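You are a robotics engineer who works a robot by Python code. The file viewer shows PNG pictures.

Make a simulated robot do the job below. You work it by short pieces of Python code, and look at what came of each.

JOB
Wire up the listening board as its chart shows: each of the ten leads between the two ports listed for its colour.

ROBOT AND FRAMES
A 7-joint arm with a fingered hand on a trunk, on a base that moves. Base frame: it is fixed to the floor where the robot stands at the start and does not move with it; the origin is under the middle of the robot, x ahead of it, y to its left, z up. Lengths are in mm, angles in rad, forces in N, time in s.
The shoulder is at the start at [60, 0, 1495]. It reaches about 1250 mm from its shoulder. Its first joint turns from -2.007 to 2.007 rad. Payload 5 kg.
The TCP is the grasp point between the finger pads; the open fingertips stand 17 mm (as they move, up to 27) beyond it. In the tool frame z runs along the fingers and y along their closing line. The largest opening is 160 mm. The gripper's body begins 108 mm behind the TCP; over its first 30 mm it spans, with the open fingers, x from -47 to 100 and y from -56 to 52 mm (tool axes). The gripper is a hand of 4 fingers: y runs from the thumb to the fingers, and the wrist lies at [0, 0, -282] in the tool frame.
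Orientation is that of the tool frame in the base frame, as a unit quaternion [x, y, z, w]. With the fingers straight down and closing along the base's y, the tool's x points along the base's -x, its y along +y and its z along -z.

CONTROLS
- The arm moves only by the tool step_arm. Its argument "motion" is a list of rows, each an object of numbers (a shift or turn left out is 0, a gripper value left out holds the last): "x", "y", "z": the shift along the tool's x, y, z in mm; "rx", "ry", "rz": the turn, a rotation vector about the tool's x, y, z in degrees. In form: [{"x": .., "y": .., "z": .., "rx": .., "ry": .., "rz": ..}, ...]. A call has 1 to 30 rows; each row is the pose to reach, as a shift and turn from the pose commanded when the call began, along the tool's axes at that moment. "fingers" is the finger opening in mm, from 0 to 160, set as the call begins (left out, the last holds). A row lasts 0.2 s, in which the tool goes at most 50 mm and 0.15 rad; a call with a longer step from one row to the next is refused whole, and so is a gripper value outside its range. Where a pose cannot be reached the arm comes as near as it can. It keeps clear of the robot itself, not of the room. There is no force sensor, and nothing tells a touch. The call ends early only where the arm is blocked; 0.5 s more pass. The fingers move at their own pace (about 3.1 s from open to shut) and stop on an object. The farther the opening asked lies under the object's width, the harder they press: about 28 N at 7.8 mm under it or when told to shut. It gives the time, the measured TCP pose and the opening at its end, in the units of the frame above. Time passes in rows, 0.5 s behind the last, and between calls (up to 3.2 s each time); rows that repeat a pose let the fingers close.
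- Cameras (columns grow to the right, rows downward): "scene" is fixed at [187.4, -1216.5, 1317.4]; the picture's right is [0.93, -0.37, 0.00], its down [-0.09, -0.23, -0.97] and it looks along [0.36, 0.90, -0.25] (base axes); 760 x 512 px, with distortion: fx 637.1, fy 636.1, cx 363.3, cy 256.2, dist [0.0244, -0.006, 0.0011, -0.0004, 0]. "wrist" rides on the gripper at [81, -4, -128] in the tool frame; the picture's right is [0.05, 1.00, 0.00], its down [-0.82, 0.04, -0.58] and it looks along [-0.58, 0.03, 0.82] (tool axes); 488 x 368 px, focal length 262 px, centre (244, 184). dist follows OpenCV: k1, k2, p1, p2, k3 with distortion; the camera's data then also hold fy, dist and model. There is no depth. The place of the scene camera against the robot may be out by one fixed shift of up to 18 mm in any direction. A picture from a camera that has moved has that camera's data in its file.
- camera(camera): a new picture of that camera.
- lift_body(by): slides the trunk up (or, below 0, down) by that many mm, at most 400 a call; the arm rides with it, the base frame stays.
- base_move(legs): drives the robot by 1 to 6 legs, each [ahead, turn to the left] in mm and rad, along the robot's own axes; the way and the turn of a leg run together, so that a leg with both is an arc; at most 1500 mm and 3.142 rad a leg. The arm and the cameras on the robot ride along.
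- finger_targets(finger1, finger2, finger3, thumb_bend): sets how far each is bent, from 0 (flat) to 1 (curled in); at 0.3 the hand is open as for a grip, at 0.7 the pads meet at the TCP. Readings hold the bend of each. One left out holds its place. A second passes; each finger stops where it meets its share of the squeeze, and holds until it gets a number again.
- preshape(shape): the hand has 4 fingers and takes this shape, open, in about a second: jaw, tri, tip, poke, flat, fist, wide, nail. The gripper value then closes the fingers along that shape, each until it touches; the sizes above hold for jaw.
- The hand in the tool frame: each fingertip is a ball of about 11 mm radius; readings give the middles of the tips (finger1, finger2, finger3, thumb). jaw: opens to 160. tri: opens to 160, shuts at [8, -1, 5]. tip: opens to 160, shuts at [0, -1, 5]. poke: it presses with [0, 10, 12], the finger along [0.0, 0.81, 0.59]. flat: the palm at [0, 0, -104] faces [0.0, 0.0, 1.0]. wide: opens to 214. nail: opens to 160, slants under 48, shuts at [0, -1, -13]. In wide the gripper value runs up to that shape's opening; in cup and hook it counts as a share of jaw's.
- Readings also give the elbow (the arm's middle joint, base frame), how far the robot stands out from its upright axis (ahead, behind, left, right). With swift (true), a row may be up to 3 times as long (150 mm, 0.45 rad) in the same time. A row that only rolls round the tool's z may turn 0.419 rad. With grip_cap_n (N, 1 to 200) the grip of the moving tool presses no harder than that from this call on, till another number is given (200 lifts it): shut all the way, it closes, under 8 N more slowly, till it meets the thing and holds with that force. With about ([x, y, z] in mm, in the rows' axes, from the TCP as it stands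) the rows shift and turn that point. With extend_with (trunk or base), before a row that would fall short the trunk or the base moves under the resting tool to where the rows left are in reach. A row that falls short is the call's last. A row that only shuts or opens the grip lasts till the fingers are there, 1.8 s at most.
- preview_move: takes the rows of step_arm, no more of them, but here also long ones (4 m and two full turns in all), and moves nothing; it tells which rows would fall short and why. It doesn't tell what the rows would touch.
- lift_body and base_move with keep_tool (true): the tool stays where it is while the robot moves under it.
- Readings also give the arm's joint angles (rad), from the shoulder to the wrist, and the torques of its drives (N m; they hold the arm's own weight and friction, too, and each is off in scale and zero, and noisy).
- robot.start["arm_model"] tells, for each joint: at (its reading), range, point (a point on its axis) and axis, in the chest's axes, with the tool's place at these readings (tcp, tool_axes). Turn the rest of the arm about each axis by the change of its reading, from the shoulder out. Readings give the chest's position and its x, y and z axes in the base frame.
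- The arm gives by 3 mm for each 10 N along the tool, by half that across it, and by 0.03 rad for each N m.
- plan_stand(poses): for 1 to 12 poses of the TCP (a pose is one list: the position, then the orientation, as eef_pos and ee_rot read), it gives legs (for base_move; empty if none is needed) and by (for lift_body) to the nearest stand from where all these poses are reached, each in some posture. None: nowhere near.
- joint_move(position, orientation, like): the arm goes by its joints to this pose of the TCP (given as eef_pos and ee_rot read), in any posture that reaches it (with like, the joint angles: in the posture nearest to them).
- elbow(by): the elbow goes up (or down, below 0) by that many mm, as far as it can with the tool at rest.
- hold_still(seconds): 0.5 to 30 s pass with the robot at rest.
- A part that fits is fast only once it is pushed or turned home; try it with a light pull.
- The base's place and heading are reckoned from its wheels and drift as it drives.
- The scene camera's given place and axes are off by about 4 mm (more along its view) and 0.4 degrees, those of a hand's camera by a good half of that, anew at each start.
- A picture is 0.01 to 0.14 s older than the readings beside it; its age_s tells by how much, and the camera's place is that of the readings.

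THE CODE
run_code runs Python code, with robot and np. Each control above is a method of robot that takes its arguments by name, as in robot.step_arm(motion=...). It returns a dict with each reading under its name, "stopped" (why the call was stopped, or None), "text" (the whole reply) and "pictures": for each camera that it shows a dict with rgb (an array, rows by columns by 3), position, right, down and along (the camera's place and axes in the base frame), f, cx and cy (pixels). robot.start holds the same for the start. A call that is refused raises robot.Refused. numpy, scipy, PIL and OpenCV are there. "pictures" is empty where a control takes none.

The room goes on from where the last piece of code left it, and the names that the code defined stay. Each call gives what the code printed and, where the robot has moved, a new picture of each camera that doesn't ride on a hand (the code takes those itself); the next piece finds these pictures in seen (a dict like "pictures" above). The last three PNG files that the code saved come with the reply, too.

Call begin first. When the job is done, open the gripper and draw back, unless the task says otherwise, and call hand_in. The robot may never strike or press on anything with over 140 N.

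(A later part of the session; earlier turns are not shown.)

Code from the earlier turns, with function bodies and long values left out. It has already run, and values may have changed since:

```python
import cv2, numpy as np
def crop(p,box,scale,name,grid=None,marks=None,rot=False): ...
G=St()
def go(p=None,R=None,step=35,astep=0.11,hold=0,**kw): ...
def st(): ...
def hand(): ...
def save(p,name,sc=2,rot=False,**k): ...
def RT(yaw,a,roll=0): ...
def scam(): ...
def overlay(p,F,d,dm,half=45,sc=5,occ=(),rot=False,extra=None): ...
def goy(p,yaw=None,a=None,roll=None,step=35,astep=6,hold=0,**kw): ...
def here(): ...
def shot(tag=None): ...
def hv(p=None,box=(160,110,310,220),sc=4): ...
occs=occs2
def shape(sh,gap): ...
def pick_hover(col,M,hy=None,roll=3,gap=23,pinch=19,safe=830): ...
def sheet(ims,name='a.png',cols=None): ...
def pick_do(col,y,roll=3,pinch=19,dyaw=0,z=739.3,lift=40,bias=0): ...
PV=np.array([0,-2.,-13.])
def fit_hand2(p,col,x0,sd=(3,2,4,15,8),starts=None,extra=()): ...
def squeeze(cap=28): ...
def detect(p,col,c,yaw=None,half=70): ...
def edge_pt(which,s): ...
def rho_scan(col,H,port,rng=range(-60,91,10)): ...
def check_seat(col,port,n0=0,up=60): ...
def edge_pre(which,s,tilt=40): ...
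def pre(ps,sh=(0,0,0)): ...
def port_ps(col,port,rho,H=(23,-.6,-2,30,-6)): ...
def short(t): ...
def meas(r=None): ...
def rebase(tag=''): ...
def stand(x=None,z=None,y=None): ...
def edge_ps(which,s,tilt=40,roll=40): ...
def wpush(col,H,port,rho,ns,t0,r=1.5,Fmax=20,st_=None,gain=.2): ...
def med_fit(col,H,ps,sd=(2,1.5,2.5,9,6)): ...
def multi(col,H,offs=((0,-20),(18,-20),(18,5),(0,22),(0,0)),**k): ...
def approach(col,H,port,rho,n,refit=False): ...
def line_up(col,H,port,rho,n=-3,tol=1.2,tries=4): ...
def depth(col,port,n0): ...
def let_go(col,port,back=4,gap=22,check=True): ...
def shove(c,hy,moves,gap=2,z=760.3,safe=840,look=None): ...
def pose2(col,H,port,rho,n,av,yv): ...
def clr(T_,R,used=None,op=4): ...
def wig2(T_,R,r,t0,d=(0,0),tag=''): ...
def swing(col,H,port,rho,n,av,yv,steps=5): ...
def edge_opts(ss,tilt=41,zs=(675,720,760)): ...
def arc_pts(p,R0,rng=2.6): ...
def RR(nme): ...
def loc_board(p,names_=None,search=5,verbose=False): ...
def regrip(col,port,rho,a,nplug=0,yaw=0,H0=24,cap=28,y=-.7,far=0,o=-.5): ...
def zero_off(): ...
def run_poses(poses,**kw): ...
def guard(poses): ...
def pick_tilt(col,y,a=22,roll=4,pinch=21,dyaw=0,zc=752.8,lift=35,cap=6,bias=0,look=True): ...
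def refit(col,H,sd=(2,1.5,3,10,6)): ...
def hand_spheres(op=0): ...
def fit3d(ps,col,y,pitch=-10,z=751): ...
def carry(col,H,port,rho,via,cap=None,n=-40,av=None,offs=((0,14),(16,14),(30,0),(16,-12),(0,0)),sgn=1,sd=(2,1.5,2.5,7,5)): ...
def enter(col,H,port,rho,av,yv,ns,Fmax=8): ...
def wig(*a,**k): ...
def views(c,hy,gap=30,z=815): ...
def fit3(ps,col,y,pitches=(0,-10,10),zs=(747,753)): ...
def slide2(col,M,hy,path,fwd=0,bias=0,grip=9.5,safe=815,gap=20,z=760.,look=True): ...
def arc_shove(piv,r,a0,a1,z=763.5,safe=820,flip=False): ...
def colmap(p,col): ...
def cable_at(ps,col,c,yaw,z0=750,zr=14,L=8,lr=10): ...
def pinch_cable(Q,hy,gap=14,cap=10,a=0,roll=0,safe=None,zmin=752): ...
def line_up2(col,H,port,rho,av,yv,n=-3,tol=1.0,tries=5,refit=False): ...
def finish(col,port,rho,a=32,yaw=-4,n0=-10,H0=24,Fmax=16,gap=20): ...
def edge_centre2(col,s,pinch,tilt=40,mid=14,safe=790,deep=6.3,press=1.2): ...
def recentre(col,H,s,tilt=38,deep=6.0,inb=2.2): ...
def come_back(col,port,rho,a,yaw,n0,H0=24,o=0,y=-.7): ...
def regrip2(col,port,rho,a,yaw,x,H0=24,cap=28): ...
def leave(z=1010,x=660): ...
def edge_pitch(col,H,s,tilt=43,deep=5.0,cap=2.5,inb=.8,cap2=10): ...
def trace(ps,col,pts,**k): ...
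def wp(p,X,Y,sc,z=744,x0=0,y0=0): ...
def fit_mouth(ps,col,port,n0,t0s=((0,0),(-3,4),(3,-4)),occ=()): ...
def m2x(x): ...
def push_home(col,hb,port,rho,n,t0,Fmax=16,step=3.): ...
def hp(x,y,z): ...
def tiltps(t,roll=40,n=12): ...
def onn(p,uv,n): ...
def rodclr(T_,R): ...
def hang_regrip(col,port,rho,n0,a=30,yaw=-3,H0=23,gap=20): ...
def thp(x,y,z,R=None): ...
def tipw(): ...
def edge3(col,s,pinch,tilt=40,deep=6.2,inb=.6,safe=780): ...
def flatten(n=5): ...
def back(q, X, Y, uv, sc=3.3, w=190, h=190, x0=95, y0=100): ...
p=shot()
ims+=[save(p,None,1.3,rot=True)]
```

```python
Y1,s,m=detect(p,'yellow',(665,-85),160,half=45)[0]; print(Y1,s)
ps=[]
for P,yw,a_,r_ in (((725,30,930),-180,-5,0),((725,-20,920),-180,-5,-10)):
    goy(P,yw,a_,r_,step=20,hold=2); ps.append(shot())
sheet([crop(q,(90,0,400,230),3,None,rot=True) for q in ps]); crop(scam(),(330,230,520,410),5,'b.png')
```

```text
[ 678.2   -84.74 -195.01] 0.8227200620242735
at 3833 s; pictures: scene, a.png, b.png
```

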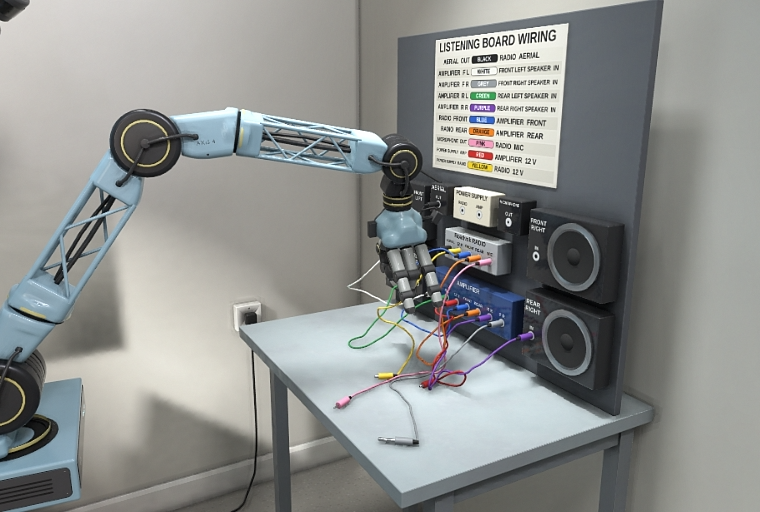

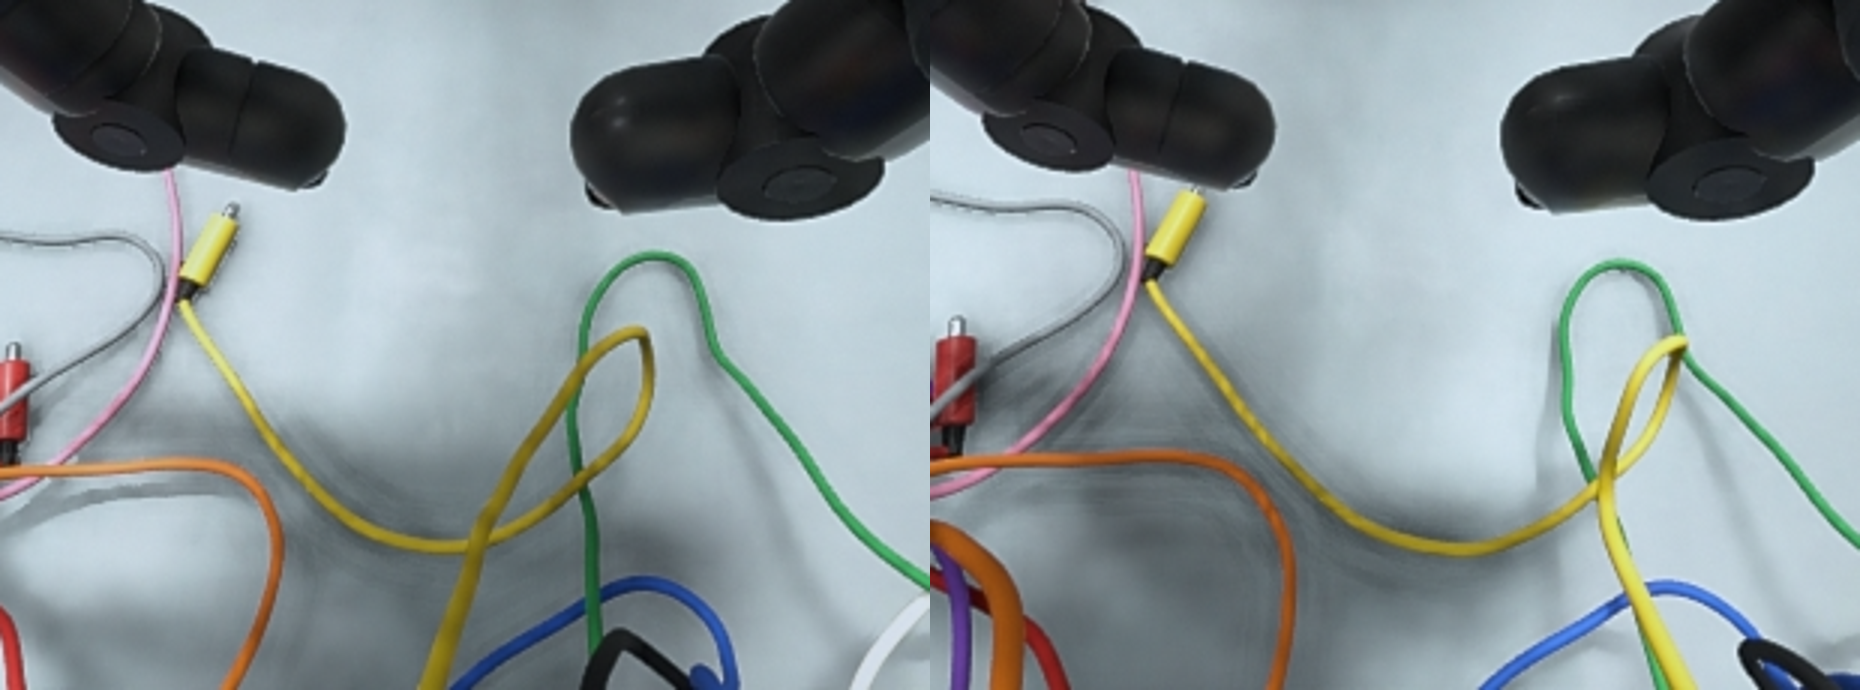

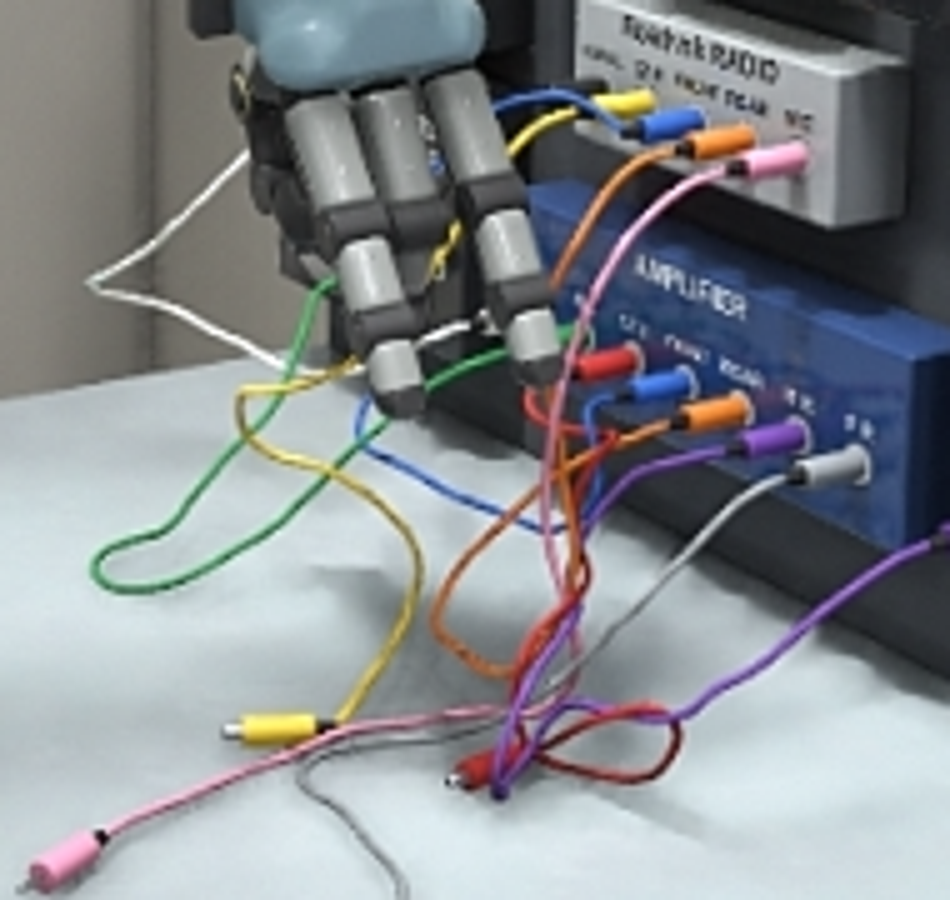

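```python
goy([670,-50,880],-190,0,0,step=20); stand(z=740)
p=shot(); Y1,s,m=detect(p,'yellow',(678,-85),165,half=30)[0]; print(Y1,s)
y2,ims=slide2('yellow',Y1,Y1[2],[(660,-60,0),(640,-25,0),(625,0,0)])
sheet(ims)
```

```text
trunk kept to [ 0.8 -0.5  1.7] [-0.11  0.01  0.02] [-97.1, -0.3, 0.004] 740.0 None
[ 671.1   -83.73 -196.56] 1.124575261075226
hover yellow [ 670.9   -82.2  -196.81] 1.13 moved [-0.2   1.53]
down [ 1.04 -0.95  0.5 ]
tip gap 9.1 bend [0.16, 0.7, 0.11, 0.68] tips [[29.3, 107.5, -1.7], [0.7, 11.1, 4.1], [-30.0, 113.1, -5.3], [0.1, -12.6, 2.5]]
Traceback (most recent call last):
  File "code344", line 3, in <module>
    y2,ims=slide2('yellow',Y1,Y1[2],[(660,-60,0),(640,-25,0),(625,0,0)])
           ~~~~~~^^^^^^^^^^^^^^^^^^^^^^^^^^^^^^^^^^^^^^^^^^^^^^^^^^^^^^^
  File "code165", line 13, in slide2
    if col in HUE: y2,s,m=detect(p,col,c,y[2]+dy,half=30)[0]
                          ~~~~~~~~~~~~~~~~~~~~~~~~~~~~~~~^^^
IndexError: list index out of range
at 3854 s; pictures: scene
```

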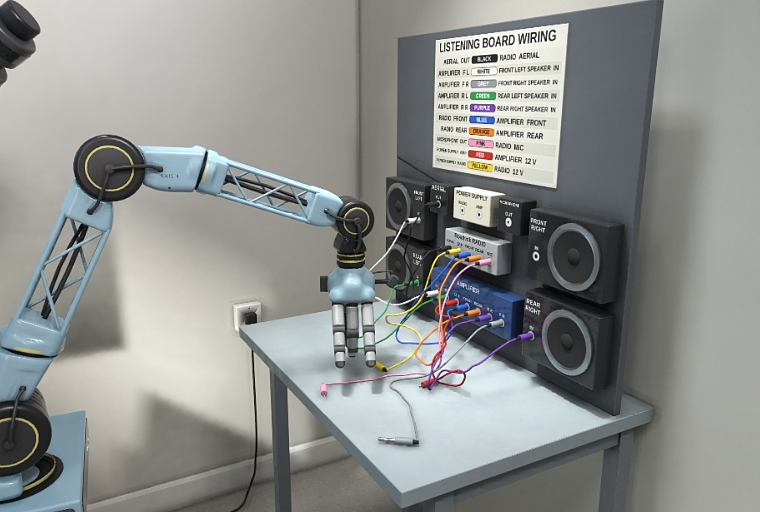

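```python
goy([650,-30,870],-195,0,0,step=15,hold=2); shape('nail',40); G.mode='nail'; p=shot(); save(p,'a.png',2,rot=True)
Y1,s,m=detect(p,'yellow',(660,-50),130,half=50)[0]; print(Y1,s)
```

```text
[ 678.39  -34.71 -260.22] 1.1499209598907345
at 3860 s; pictures: scene, a.png
```

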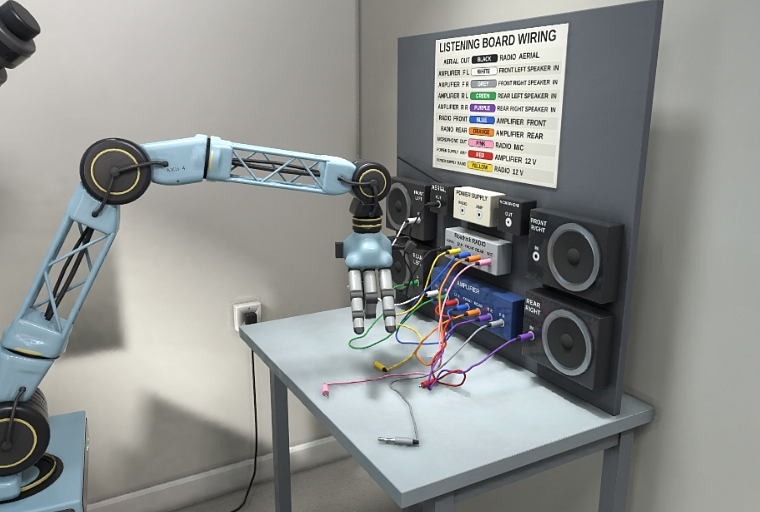

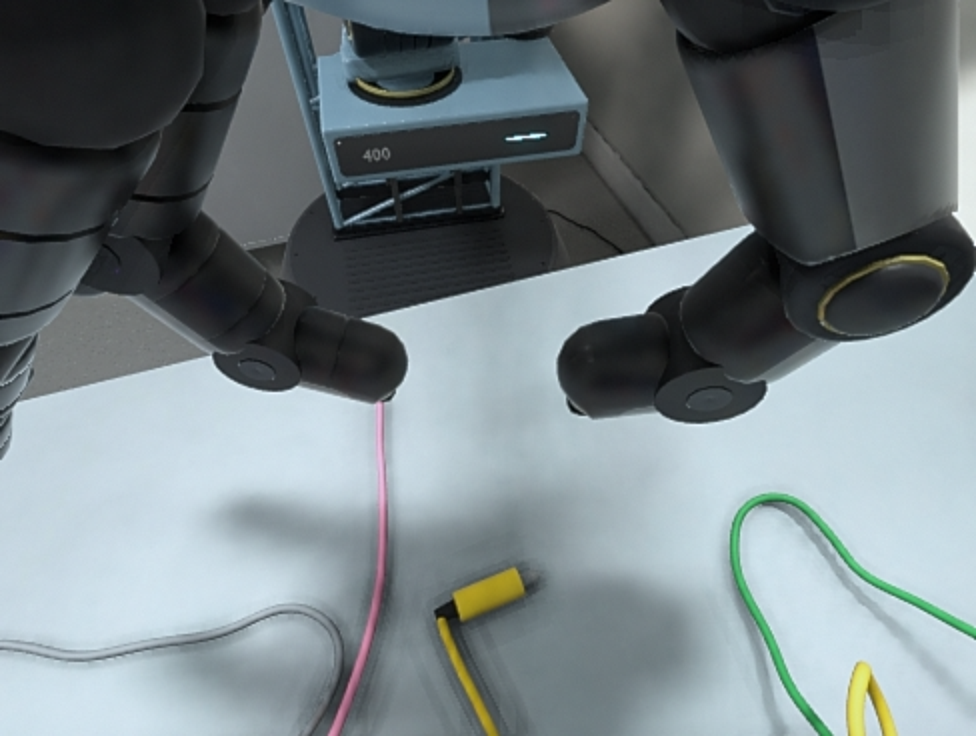

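```python
Y1[2]=-260.2
y,s,im,p=pick_hover('yellow',Y1,hy=-255,pinch=20); st()
sheet([im,save(p,None,1.4,rot=True)])
```

```text
hover yellow [ 678.61  -34.65 -261.03] 1.13 moved [0.22 0.06]
t 3866.4 pos [676.8 -39.9 764.8] err [-3.09 -4.34 -2.09] rerr(deg) [-0.29  0.23 -0.11] gap 23.2 q [-0.223, 0.532, -0.414, 1.403, 0.188, 1.302, 2.684]
at 3866 s; pictures: scene, a.png
```

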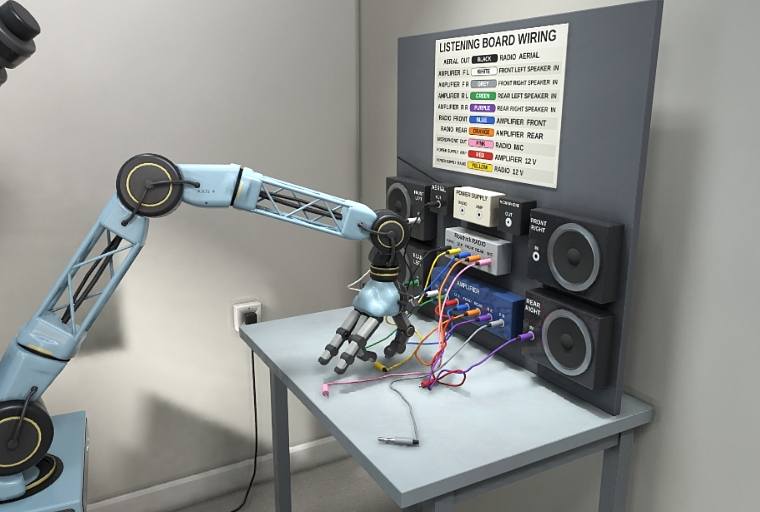

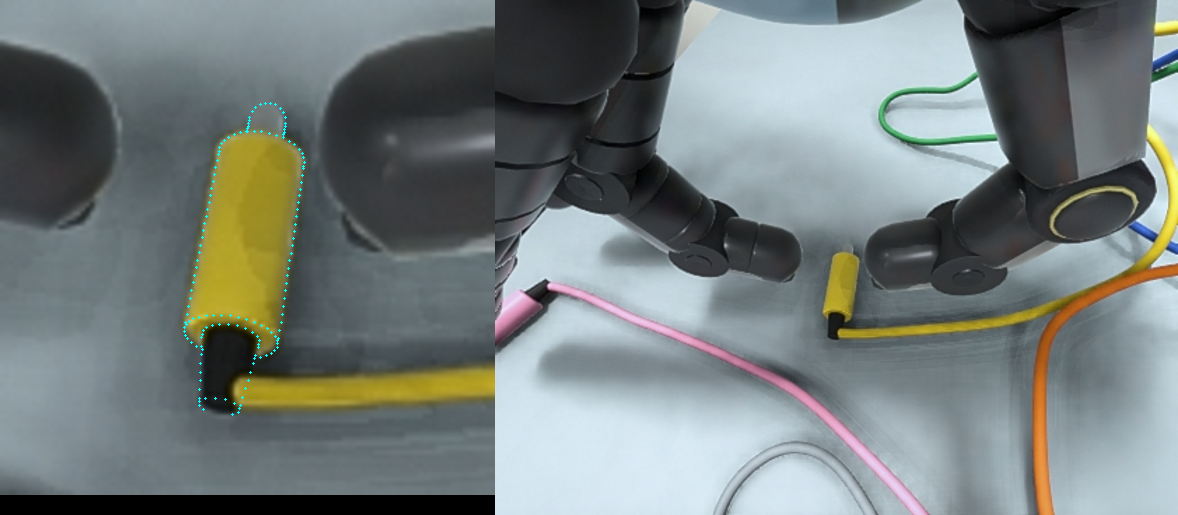

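```python
h,s,im=pick_do('yellow',y,pinch=20,dyaw=2)
ims=[im]
goy([640,-10,810],-220,0,3,step=10,astep=5)
goy([580,20,815],-180,0,3,step=10,astep=5,hold=1); ims.append(save(shot(),None,1.3,rot=True))
print(edge_opts([40,60,85,110]))
sheet(ims+[crop(scam(),(280,200,500,420),2.2,None)])
```

```text
down [-0.71  0.65  1.  ] [ -1.61 -35.    -3.27 -19.41  -0.4    0.11   0.31]
nail gap 5.3 bend [0.25, 0.74, 0.26, 0.58] tips [[29.9, 96.6, 4.3], [0.3, 11.2, -12.0], [-30.6, 94.1, 4.2], [-0.1, -17.6, -14.3]]
inhand [-9.17 -2.    1.72 -6.5  -1.18] 1.29
675 [(40, '7,8,9,10,11,12,13,14,15,16,17,18,19B'), (60, '7,8,9,10,11,12,13,14,15,16,17,18,19B'), (85, '7,8,9,10,11,12,13,14,15,16,17,18,19B'), (110, '7,8,9,10,11,12,13,14,15,16,17,18,19B')]
720 [(40, '8,9,10,14B'), (60, '8,9,10,14B'), (85, '8,9,10,11,12,13,14,15,16,17,18,19B'), (110, '8,9,10,11,12,13,14,15,16B')]
760 [(40, '13B'), (60, '13B'), (85, 'ok'), (110, 'ok')]
None
at 3879 s; pictures: scene, a.png
```

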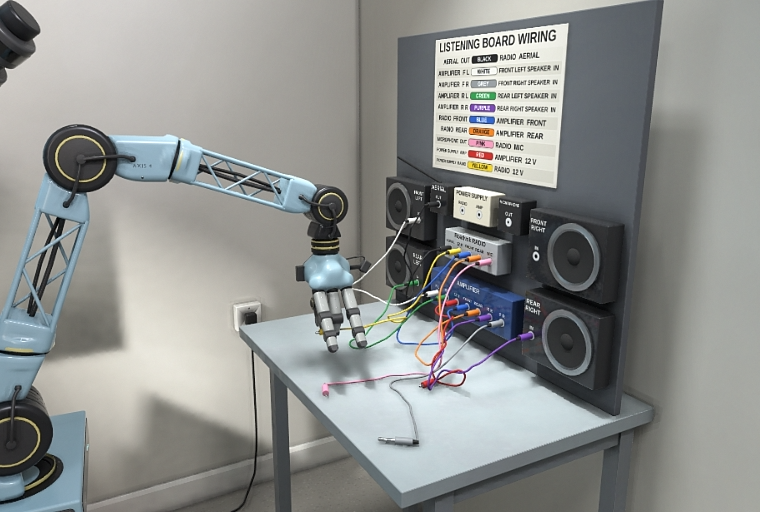

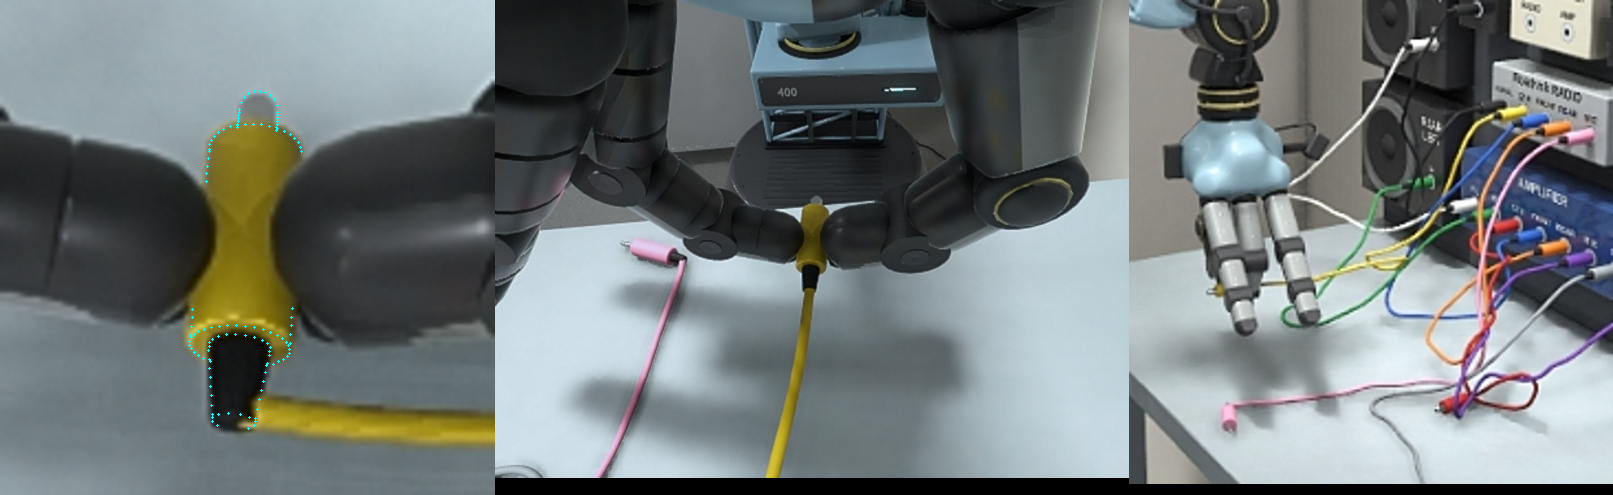

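```python
stand(z=760); ims=[]
for P,yw in (([530,30,800],-170),([490,35,790],-160)):
    goy(P,yw,0,3,step=8,astep=4,hold=2); ims+=[save(shot(),None,1.1,rot=True),crop(scam(),(270,230,480,380),2.7,None)]
sheet(ims,cols=2)
```

```text
trunk kept to [ 0.8 -0.  -0.5] [-0.44  0.34 -0.24] [-97.1, -0.3, 0.004] 758.5 None
at 3883 s; pictures: scene, a.png
```

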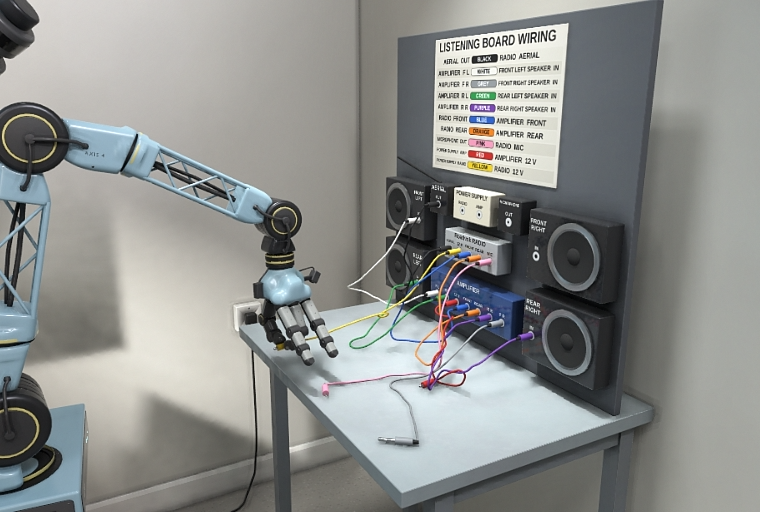

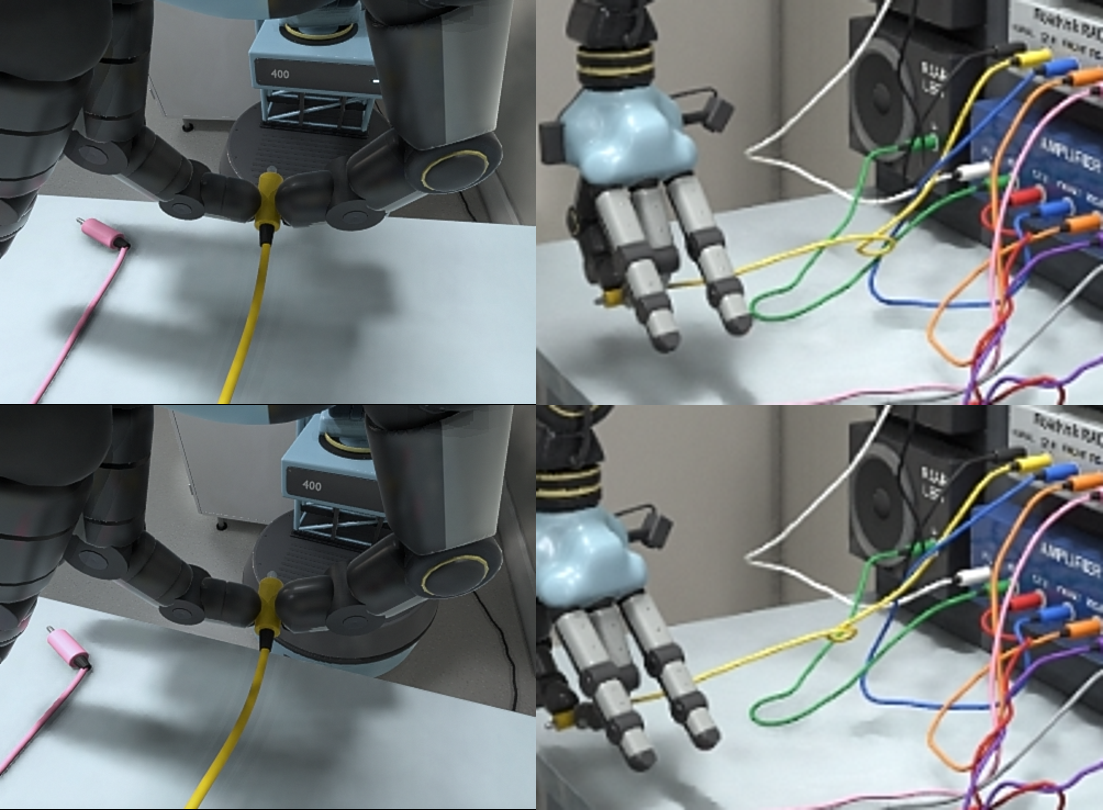

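```python
ims=[]
for P,yw in (([505,130,775],-190),([505,190,772],-203),([505,225,770],-208)):
    goy(P,yw,0,3,step=6,astep=4,hold=2); ims+=[hv(box=(170,90,310,240),sc=2.4),crop(scam(),(270,230,480,370),2.6,None)]
sheet(ims,cols=4)
```

```text
at 3892 s; pictures: scene, a.png
```

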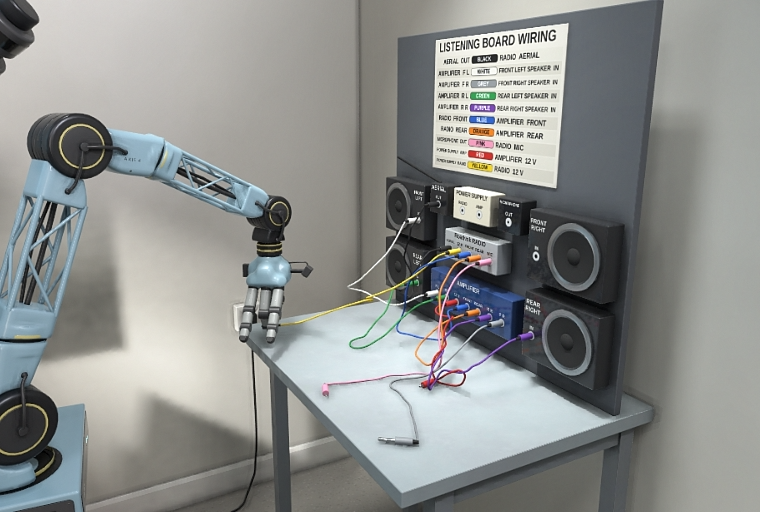

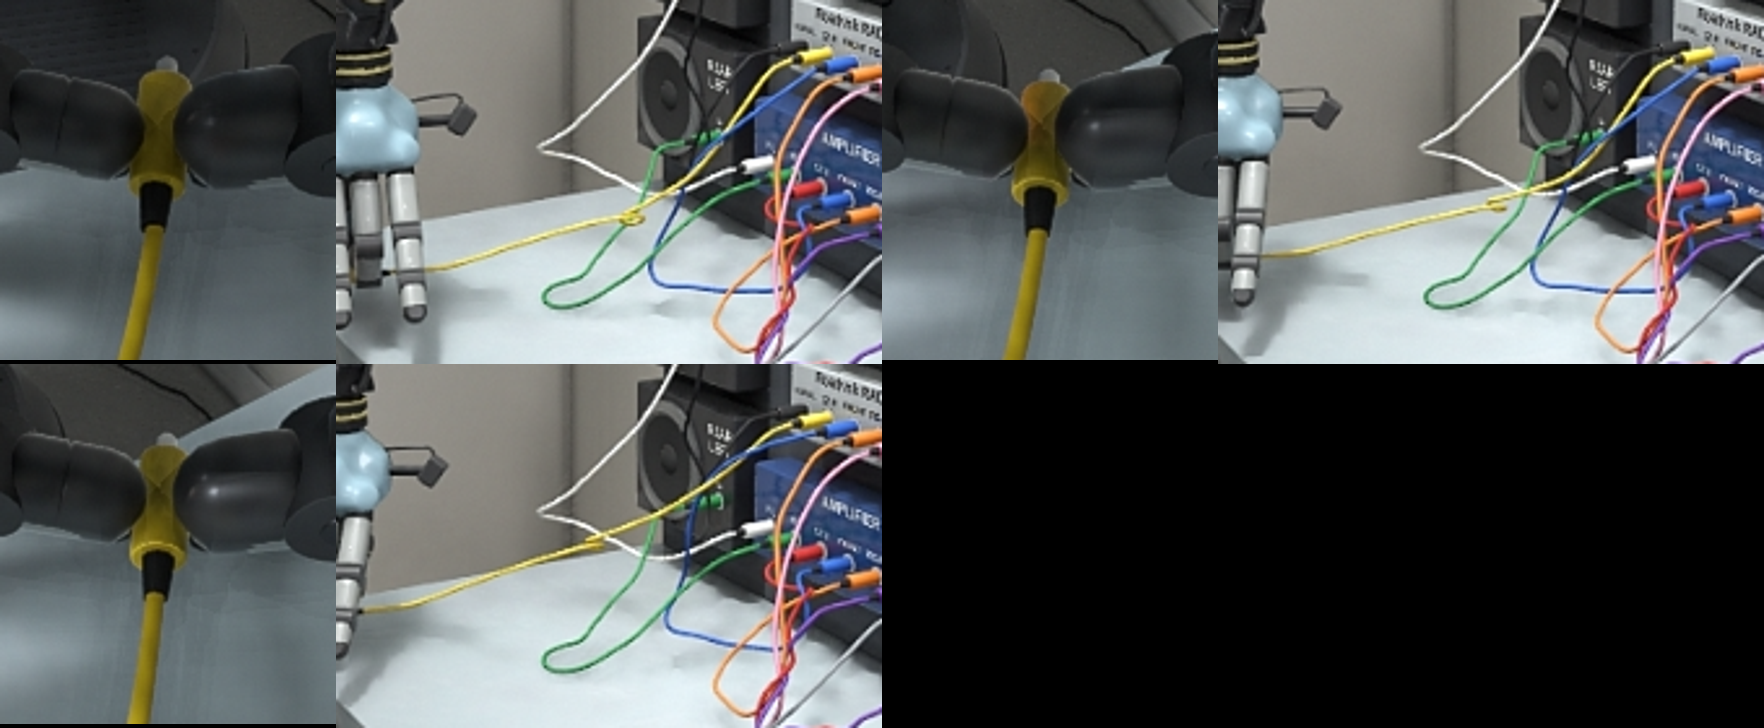

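```python
ims=[]
for P,yw in (([500,242,766],-209),([497,256,764],-210)):
    goy(P,yw,0,3,step=4,astep=4,hold=2); ims+=[hv(box=(170,90,310,240),sc=2.6),crop(scam(),(270,230,480,350),3.3,None)]
sheet(ims,cols=2)
```

```text
at 3894 s; pictures: scene, a.png
```

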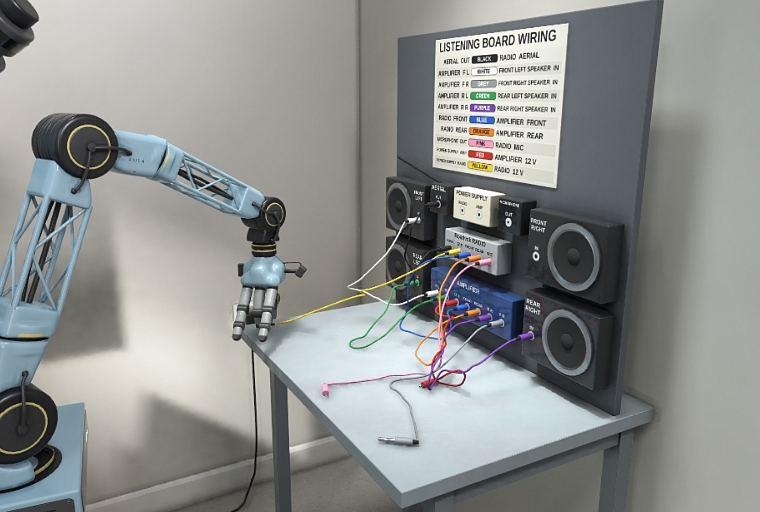

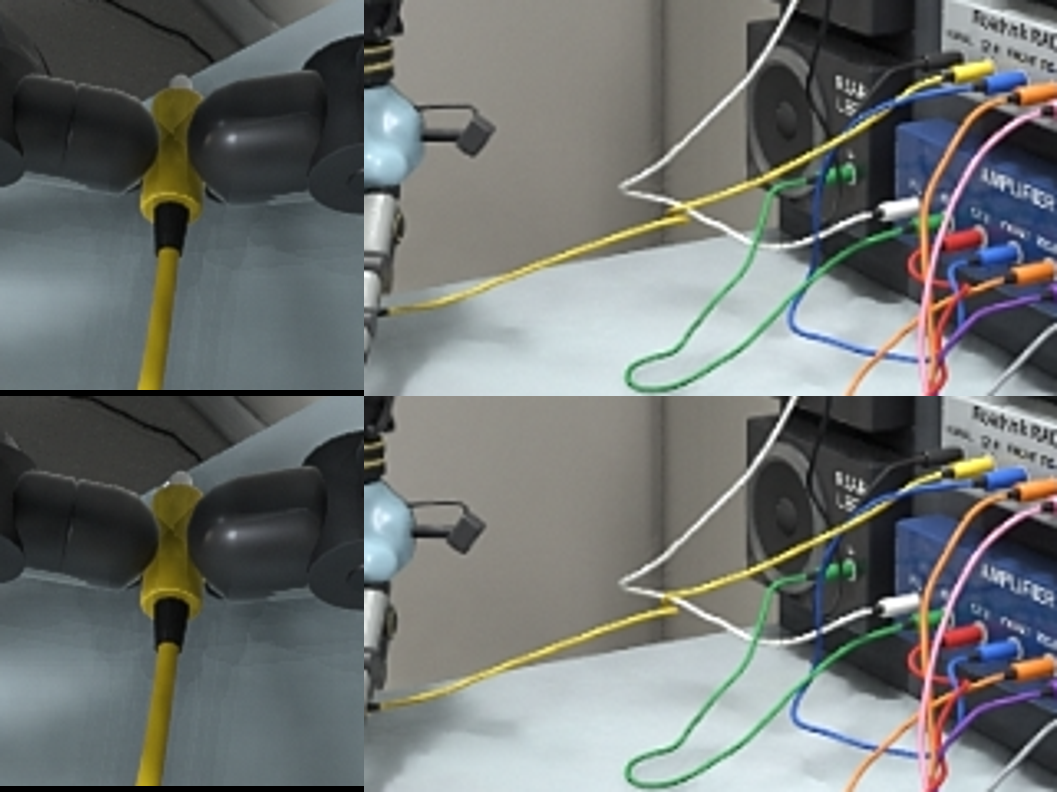

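```python
ims=[]
for P,yw in (([492,268,763],-211),([488,278,762],-212)):
    goy(P,yw,0,3,step=4,astep=4,hold=2); ims+=[hv(box=(170,90,310,240),sc=2.6),crop(scam(),(270,230,480,350),3.3,None)]
goy([500,200,785],-200,0,3,step=8,astep=4); goy([505,80,795],-150,0,3,step=10,astep=5); goy([500,45,795],-100,0,10,step=10,astep=5,hold=1)
ims+=[hv(box=(170,90,310,240),sc=2.6),crop(scam(),(270,240,480,360),3.3,None)]
sheet(ims,cols=2); print(edge_opts([85,100],zs=(745,760,775)))
```

```text
745 [(85, '13B'), (100, 'ok')]
760 [(85, 'ok'), (100, 'ok')]
775 [(85, '11,12,13,14,15,16,17,18,19B'), (100, '12P')]
None
at 3905 s; pictures: scene, a.png
```

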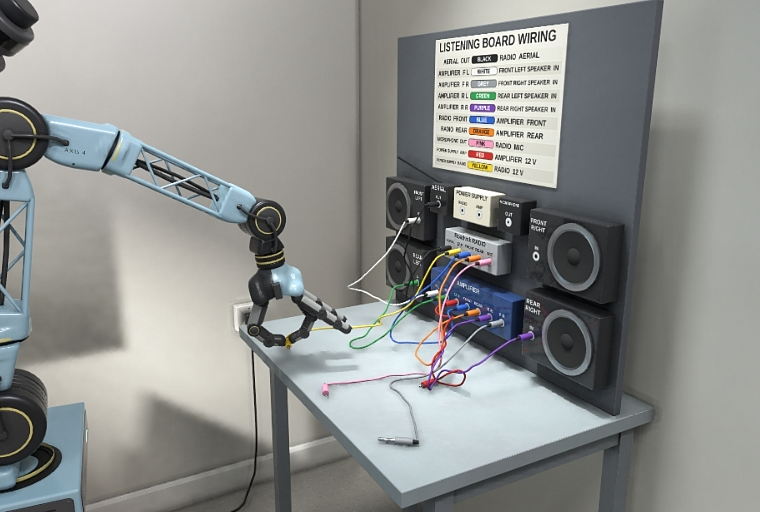

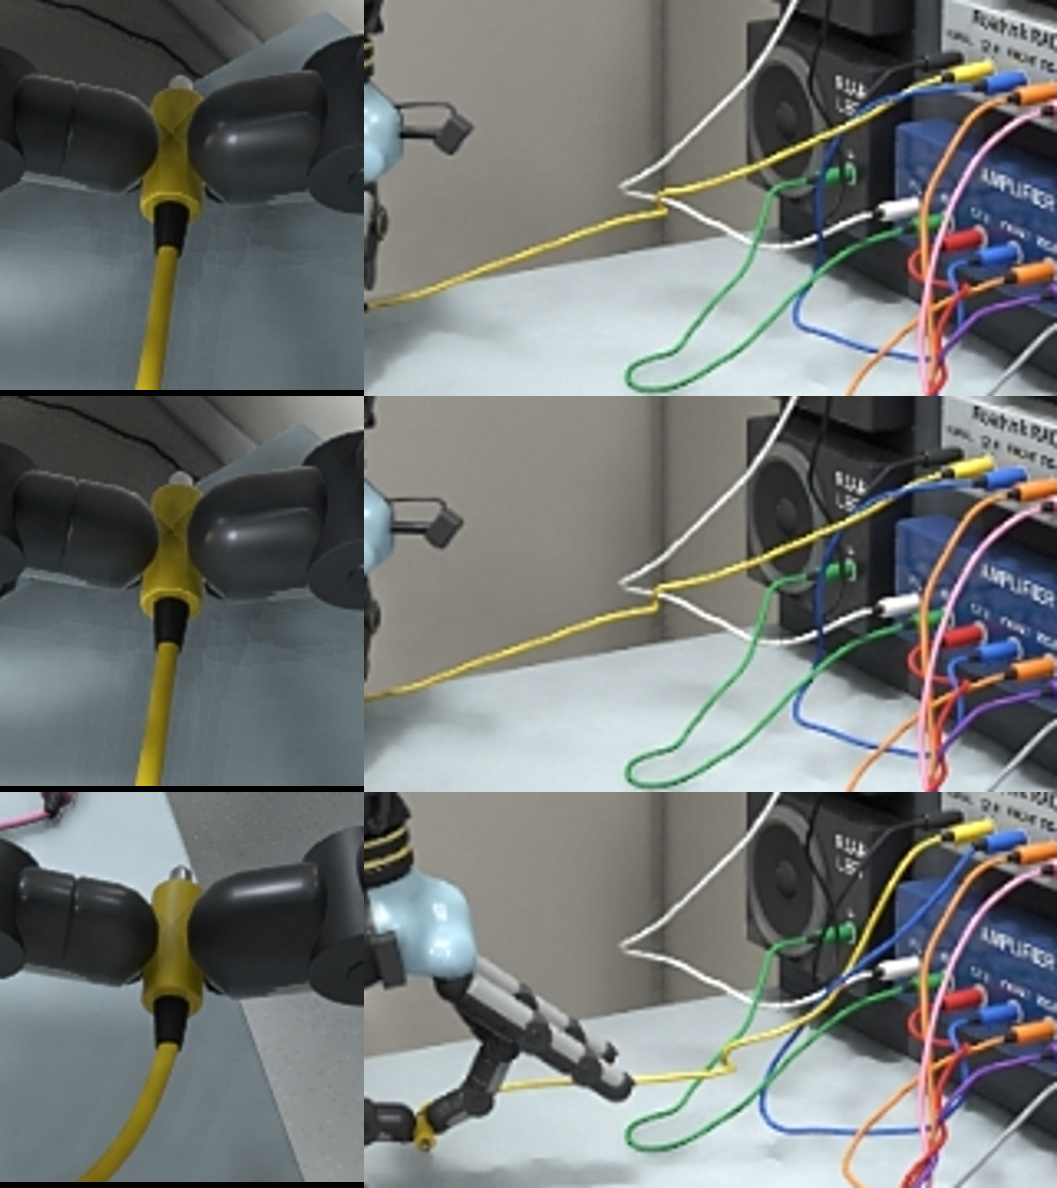

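```python
H,ims=edge3('yellow',98,23,tilt=40); hand(); sheet(ims)
```

```text
edge scan [1.6 1.8 1.6 0.8 1.6 1.6 0.8 1.8 1.6]
press -2.9
eased 1.7 11.8
no tilt path
roll 47 gap 9.8
inhand [17.92 -1.29  2.54 -9.71 -9.28] 1.44 | alt [(np.float64(0.72), [21.1, -3.0, 0.4, 10.9, -1.7])]
fingers gap 119.0 bend [0.12, 0.73, 0.01, 0.58] tips [[29.8, 111.5, -3.7], [0.0, 12.7, -12.5], [-30.0, 125.0, -14.8], [0.3, -18.7, -13.9]]
at 3919 s; pictures: scene, a.png
```

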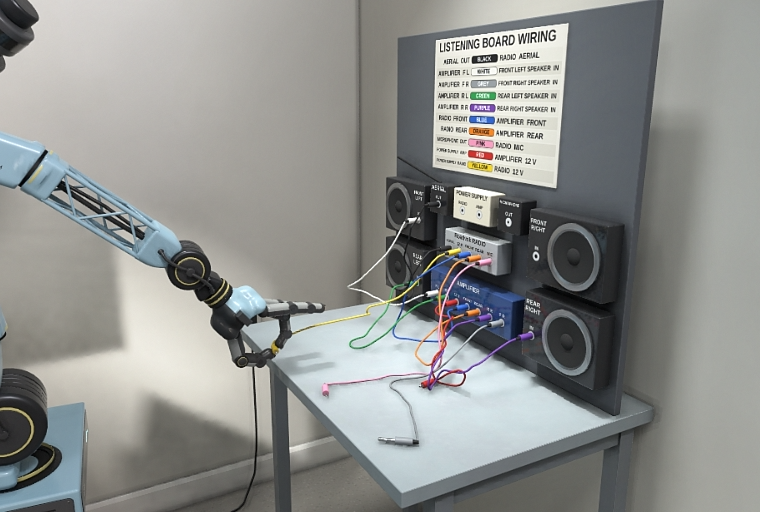

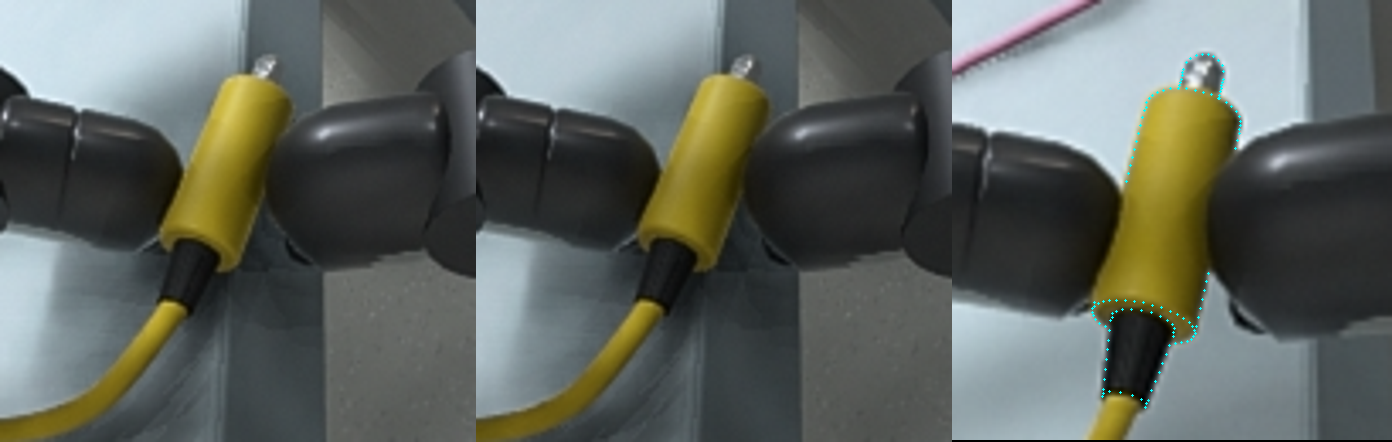

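```python
print(G.last['chest position'],G.last['robot x, y, heading'],G.off); st()
edge_opts([60,85,100,120,140],zs=(730,745,760,775))
```

```text
[-96.9, -0.8, 760.7] [-97.1, -0.3, 0.004] [-4.67 -4.35 -1.2 ]
t 3919.2 pos [477.4  46.9 782.8] err [-4.22 -3.21  0.44] rerr(deg) [-0.42  0.16  0.12] gap 119.0 q [-0.077, -0.182, 0.005, 2.445, 0.082, 0.185, -0.108]
730 [(60, '1,2,3,4,5,6,7,8,9,10B'), (85, '1,2,3,4,5,6,7,8,9,10B'), (100, '1,2,3,4,5,6,7,8,9,10B'), (120, '1,2,3,4,5,6,7,8,9,10B'), (140, '1,2,3,4,5,6,7,8,9,10B')]
745 [(60, '1,2,3,4,5,13B'), (85, '1,2,3,4,5,13B'), (100, '1,2,3,4,5,13B'), (120, '1,2,3,4,5,6,7,8,9B'), (140, '1,2,3,4,5,6,7,8,9B')]
760 [(60, '13B'), (85, 'ok'), (100, 'ok'), (120, 'ok'), (140, 'ok')]
775 [(60, '11,12B'), (85, '11,12,13,14,15,16,17,18,19B'), (100, '12P'), (120, '12P'), (140, '12B')]
at 3919 s; pictures: scene
```

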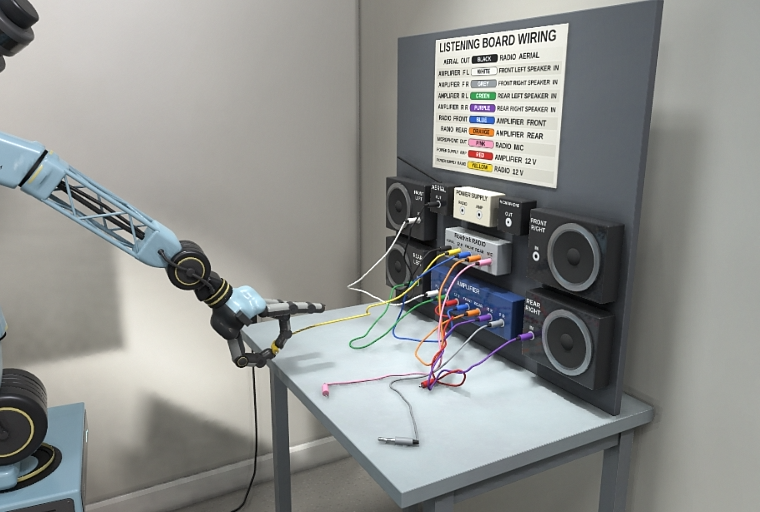

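```python
def ep_ps(H,s,a0,tilt,deep=5.,inb=.8,roll=40):
    E,hy=edge_pt('F',s); hy+=360*round((G.yaw-hy)/360); R0=RT(hy,0,40); zt=R0.apply([0,0,1]); yt=R0.apply([0,1,0]); E=E+yt*inb; R=RT(hy,a0,roll)
    A=E-zt*(26+H[2])-R.apply(PV)-G.off; Cw=E-zt*(deep+H[2])
    p1=[(G.p+(A-G.p)*t,RT(G.yaw+(hy-G.yaw)*t,G.a+(a0-G.a)*t,G.roll+(roll-G.roll)*t)) for t in np.linspace(0,1,7)[1:]]
    p2=[(E-zt*(d+H[2])-R.apply(PV)-G.off,R) for d in (19,13,9,deep)]
    p3=[(Cw-RT(hy,a,roll).apply(PV)-G.off,RT(hy,a,roll)) for a in np.linspace(a0,tilt,9)[1:]]
    return p1,p2,p3
for s_ in (98,115,130):
    print(s_,[(a0,roll,short(pre(sum(ep_ps(H,s_,a0,42,roll=roll),[])))) for a0 in (5,15,22) for roll in (40,36)])
```

```text
98 [(5, 40, 'ok'), (5, 36, 'ok'), (15, 40, 'ok'), (15, 36, 'ok'), (22, 40, 'ok'), (22, 36, 'ok')]
115 [(5, 40, 'ok'), (5, 36, 'ok'), (15, 40, 'ok'), (15, 36, 'ok'), (22, 40, 'ok'), (22, 36, 'ok')]
130 [(5, 40, 'ok'), (5, 36, 'ok'), (15, 40, 'ok'), (15, 36, 'ok'), (22, 40, 'ok'), (22, 36, 'ok')]
at 3919 s; pictures: scene
```

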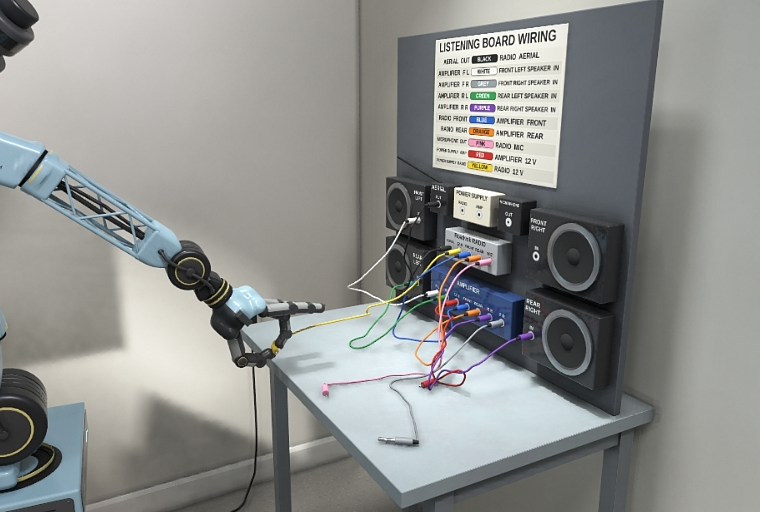

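```python
p1,p2,p3=ep_ps(H,100,5,42,deep=4.6,inb=-.2); hy=edge_pt('F',100)[1]; ims=[]
run_poses(p1+[p1[-1]]); run_poses(p2+[p2[-1]]*2); G.yaw=hy+360*round((G.yaw-hy)/360); G.a,G.roll=5,40
zt=RT(hy,0,40).apply([0,0,1]); print('press',round((meas()[0]-G.p-G.off)@zt,1)); ims.append(hv(box=(170,110,310,240),sc=3.2))
go(fingers=0,grip_cap_n=2.5,hold=2); print('gap',G.last['finger_gap'],short(pre(p3)))
run_poses(p3+[p3[-1]]*2); G.a=42; print('tilted',round((meas()[0]-G.p-G.off)@zt,1)); ims.append(hv(box=(170,110,310,240),sc=3.2))
go(fingers=0,grip_cap_n=10,hold=4); print('gap',G.last['finger_gap']); ims.append(hv(box=(170,110,310,240),sc=3.2))
go(G.p-zt*14,step=5); go(G.p+[0,0,35],step=10); flatten()
p=shot(); G.tips=p['tips']; H,s_,m=fit_hand2(p,'yellow',[H[0],-1,0,30,-4],sd=(3,2,3,14,8))
sheet(ims+[overlay(p,*m,half=45,sc=4.6,occ=occs(p),rot=True)])
```

```text
press -0.6
gap 8.8 ok
tilted -1.1
gap 5.7
inhand [ 18.51  -1.92  -0.03  20.43 -10.4 ] 1.5 | alt []
at 3936 s; pictures: scene, a.png
```

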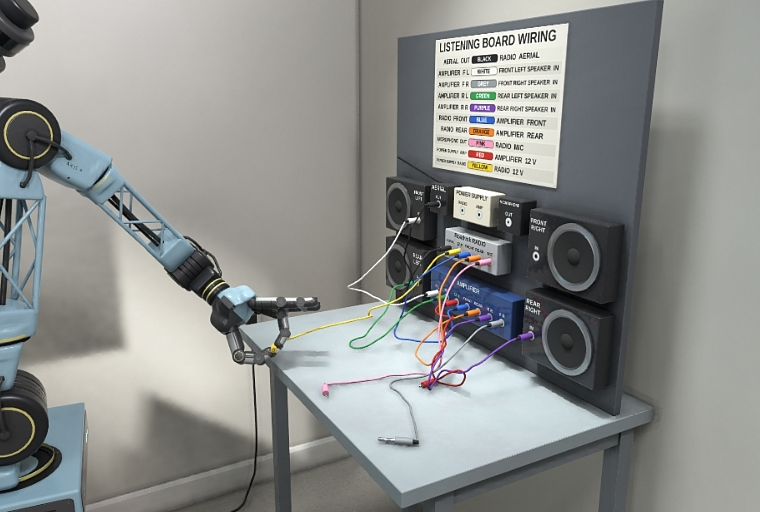

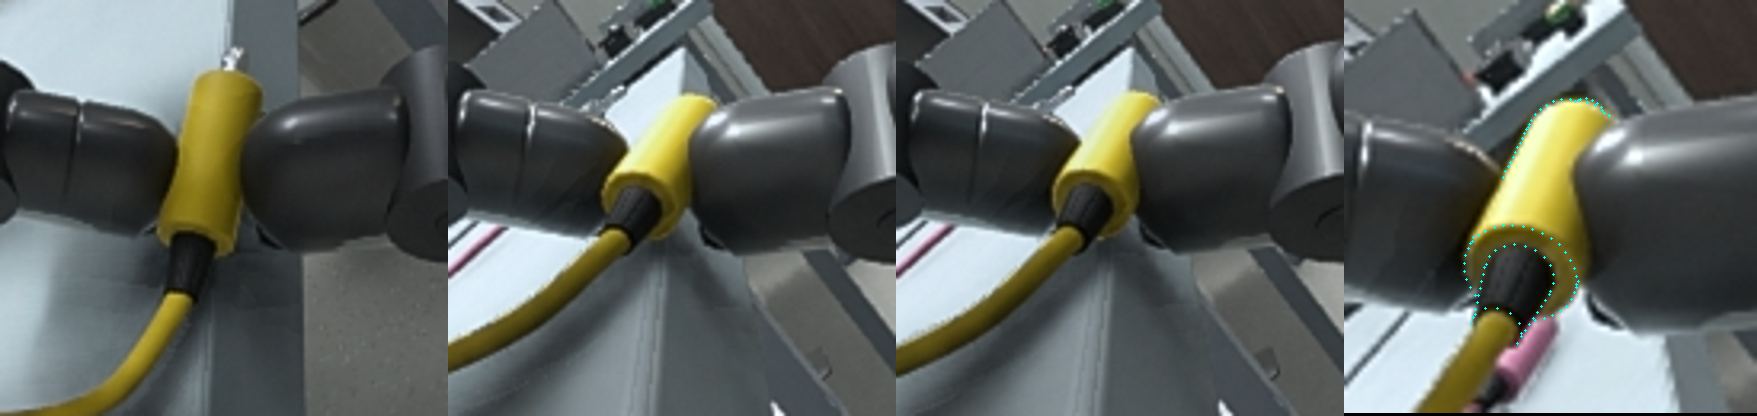

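```python
goy(here()+[40,0,30],a=20,roll=15,step=12,astep=5); squeeze(20)
goy([600,30,900],-50,20,10,step=12,astep=5)
stand(z=860)
goy([660,25,1000],-10,20,15,step=12,astep=5)
stand(x=-35,z=930)
H,s_,m=refit('yellow',H)[:3] if False else fit_hand2(shot(),'yellow',H,sd=(2,1.5,2,8,6))
print(rho_scan('yellow',H,'psR'))
sheet([save(shot(),None,1.4,rot=True),crop(scam(),(310,150,520,400),2.1,None)])
```

```text
finger3 at 0.15
gap 4.2
fingers gap 129.6 bend [0.01, 0.74, 0.15, 0.86] tips [[30.9, 126.0, -16.5], [-0.3, 10.8, -13.9], [-30.6, 107.6, -0.5], [-0.3, -15.2, -14.2]]
trunk kept to [ 0.7 -0.1 -1.6] [-0.05  0.3  -0.09] [-97.1, -0.3, 0.004] 858.2 None
trunk kept to [ 1.9  0.8 -1.1] [-0.2   0.23 -0.05] [-97.1, -0.3, 0.004] 929.4 None
base kept to [-3.8 -0.6  1.8] [-0.08  0.33 -0.02] [-50.9, 2.5, 0.005] 930.7 None
inhand [18.38 -1.41  0.48 19.65 -4.45] 1.17 | alt [(np.float64(1.11), [18.9, -0.9, 0.3, 17.3, -2.6])]
[(-60, (1.2, 3, -11.1, 3)), (-50, (0.8, 3, -11.3, 3)), (-40, (-2.4, 3, -11.4, 3)), (-30, (-3.6, 3, -11.5, 3)), (-20, (-7.9, 3, -8.3, 2)), (-10, (-8.8, 3, -10.3, 2)), (0, (-8.8, 3, 1.5, 2)), (10, (-8.8, 3, 14.9, 2)), (20, (0.6, 3, 29.6, 2)), (30, (1.3, 0, 45.4, 2)), (40, (1.4, 0, 52.1, 0)), (50, (2.4, 0, 45.3, 0)), (60, (4.5, 0, 33.3, 0)), (70, (-0.2, 4, 23.5, 0)), (80, (-4.2, 4, 17.3, 0)), (90, (-5.1, 4, 6.7, 0))]
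None
at 3954 s; pictures: scene, a.png
```

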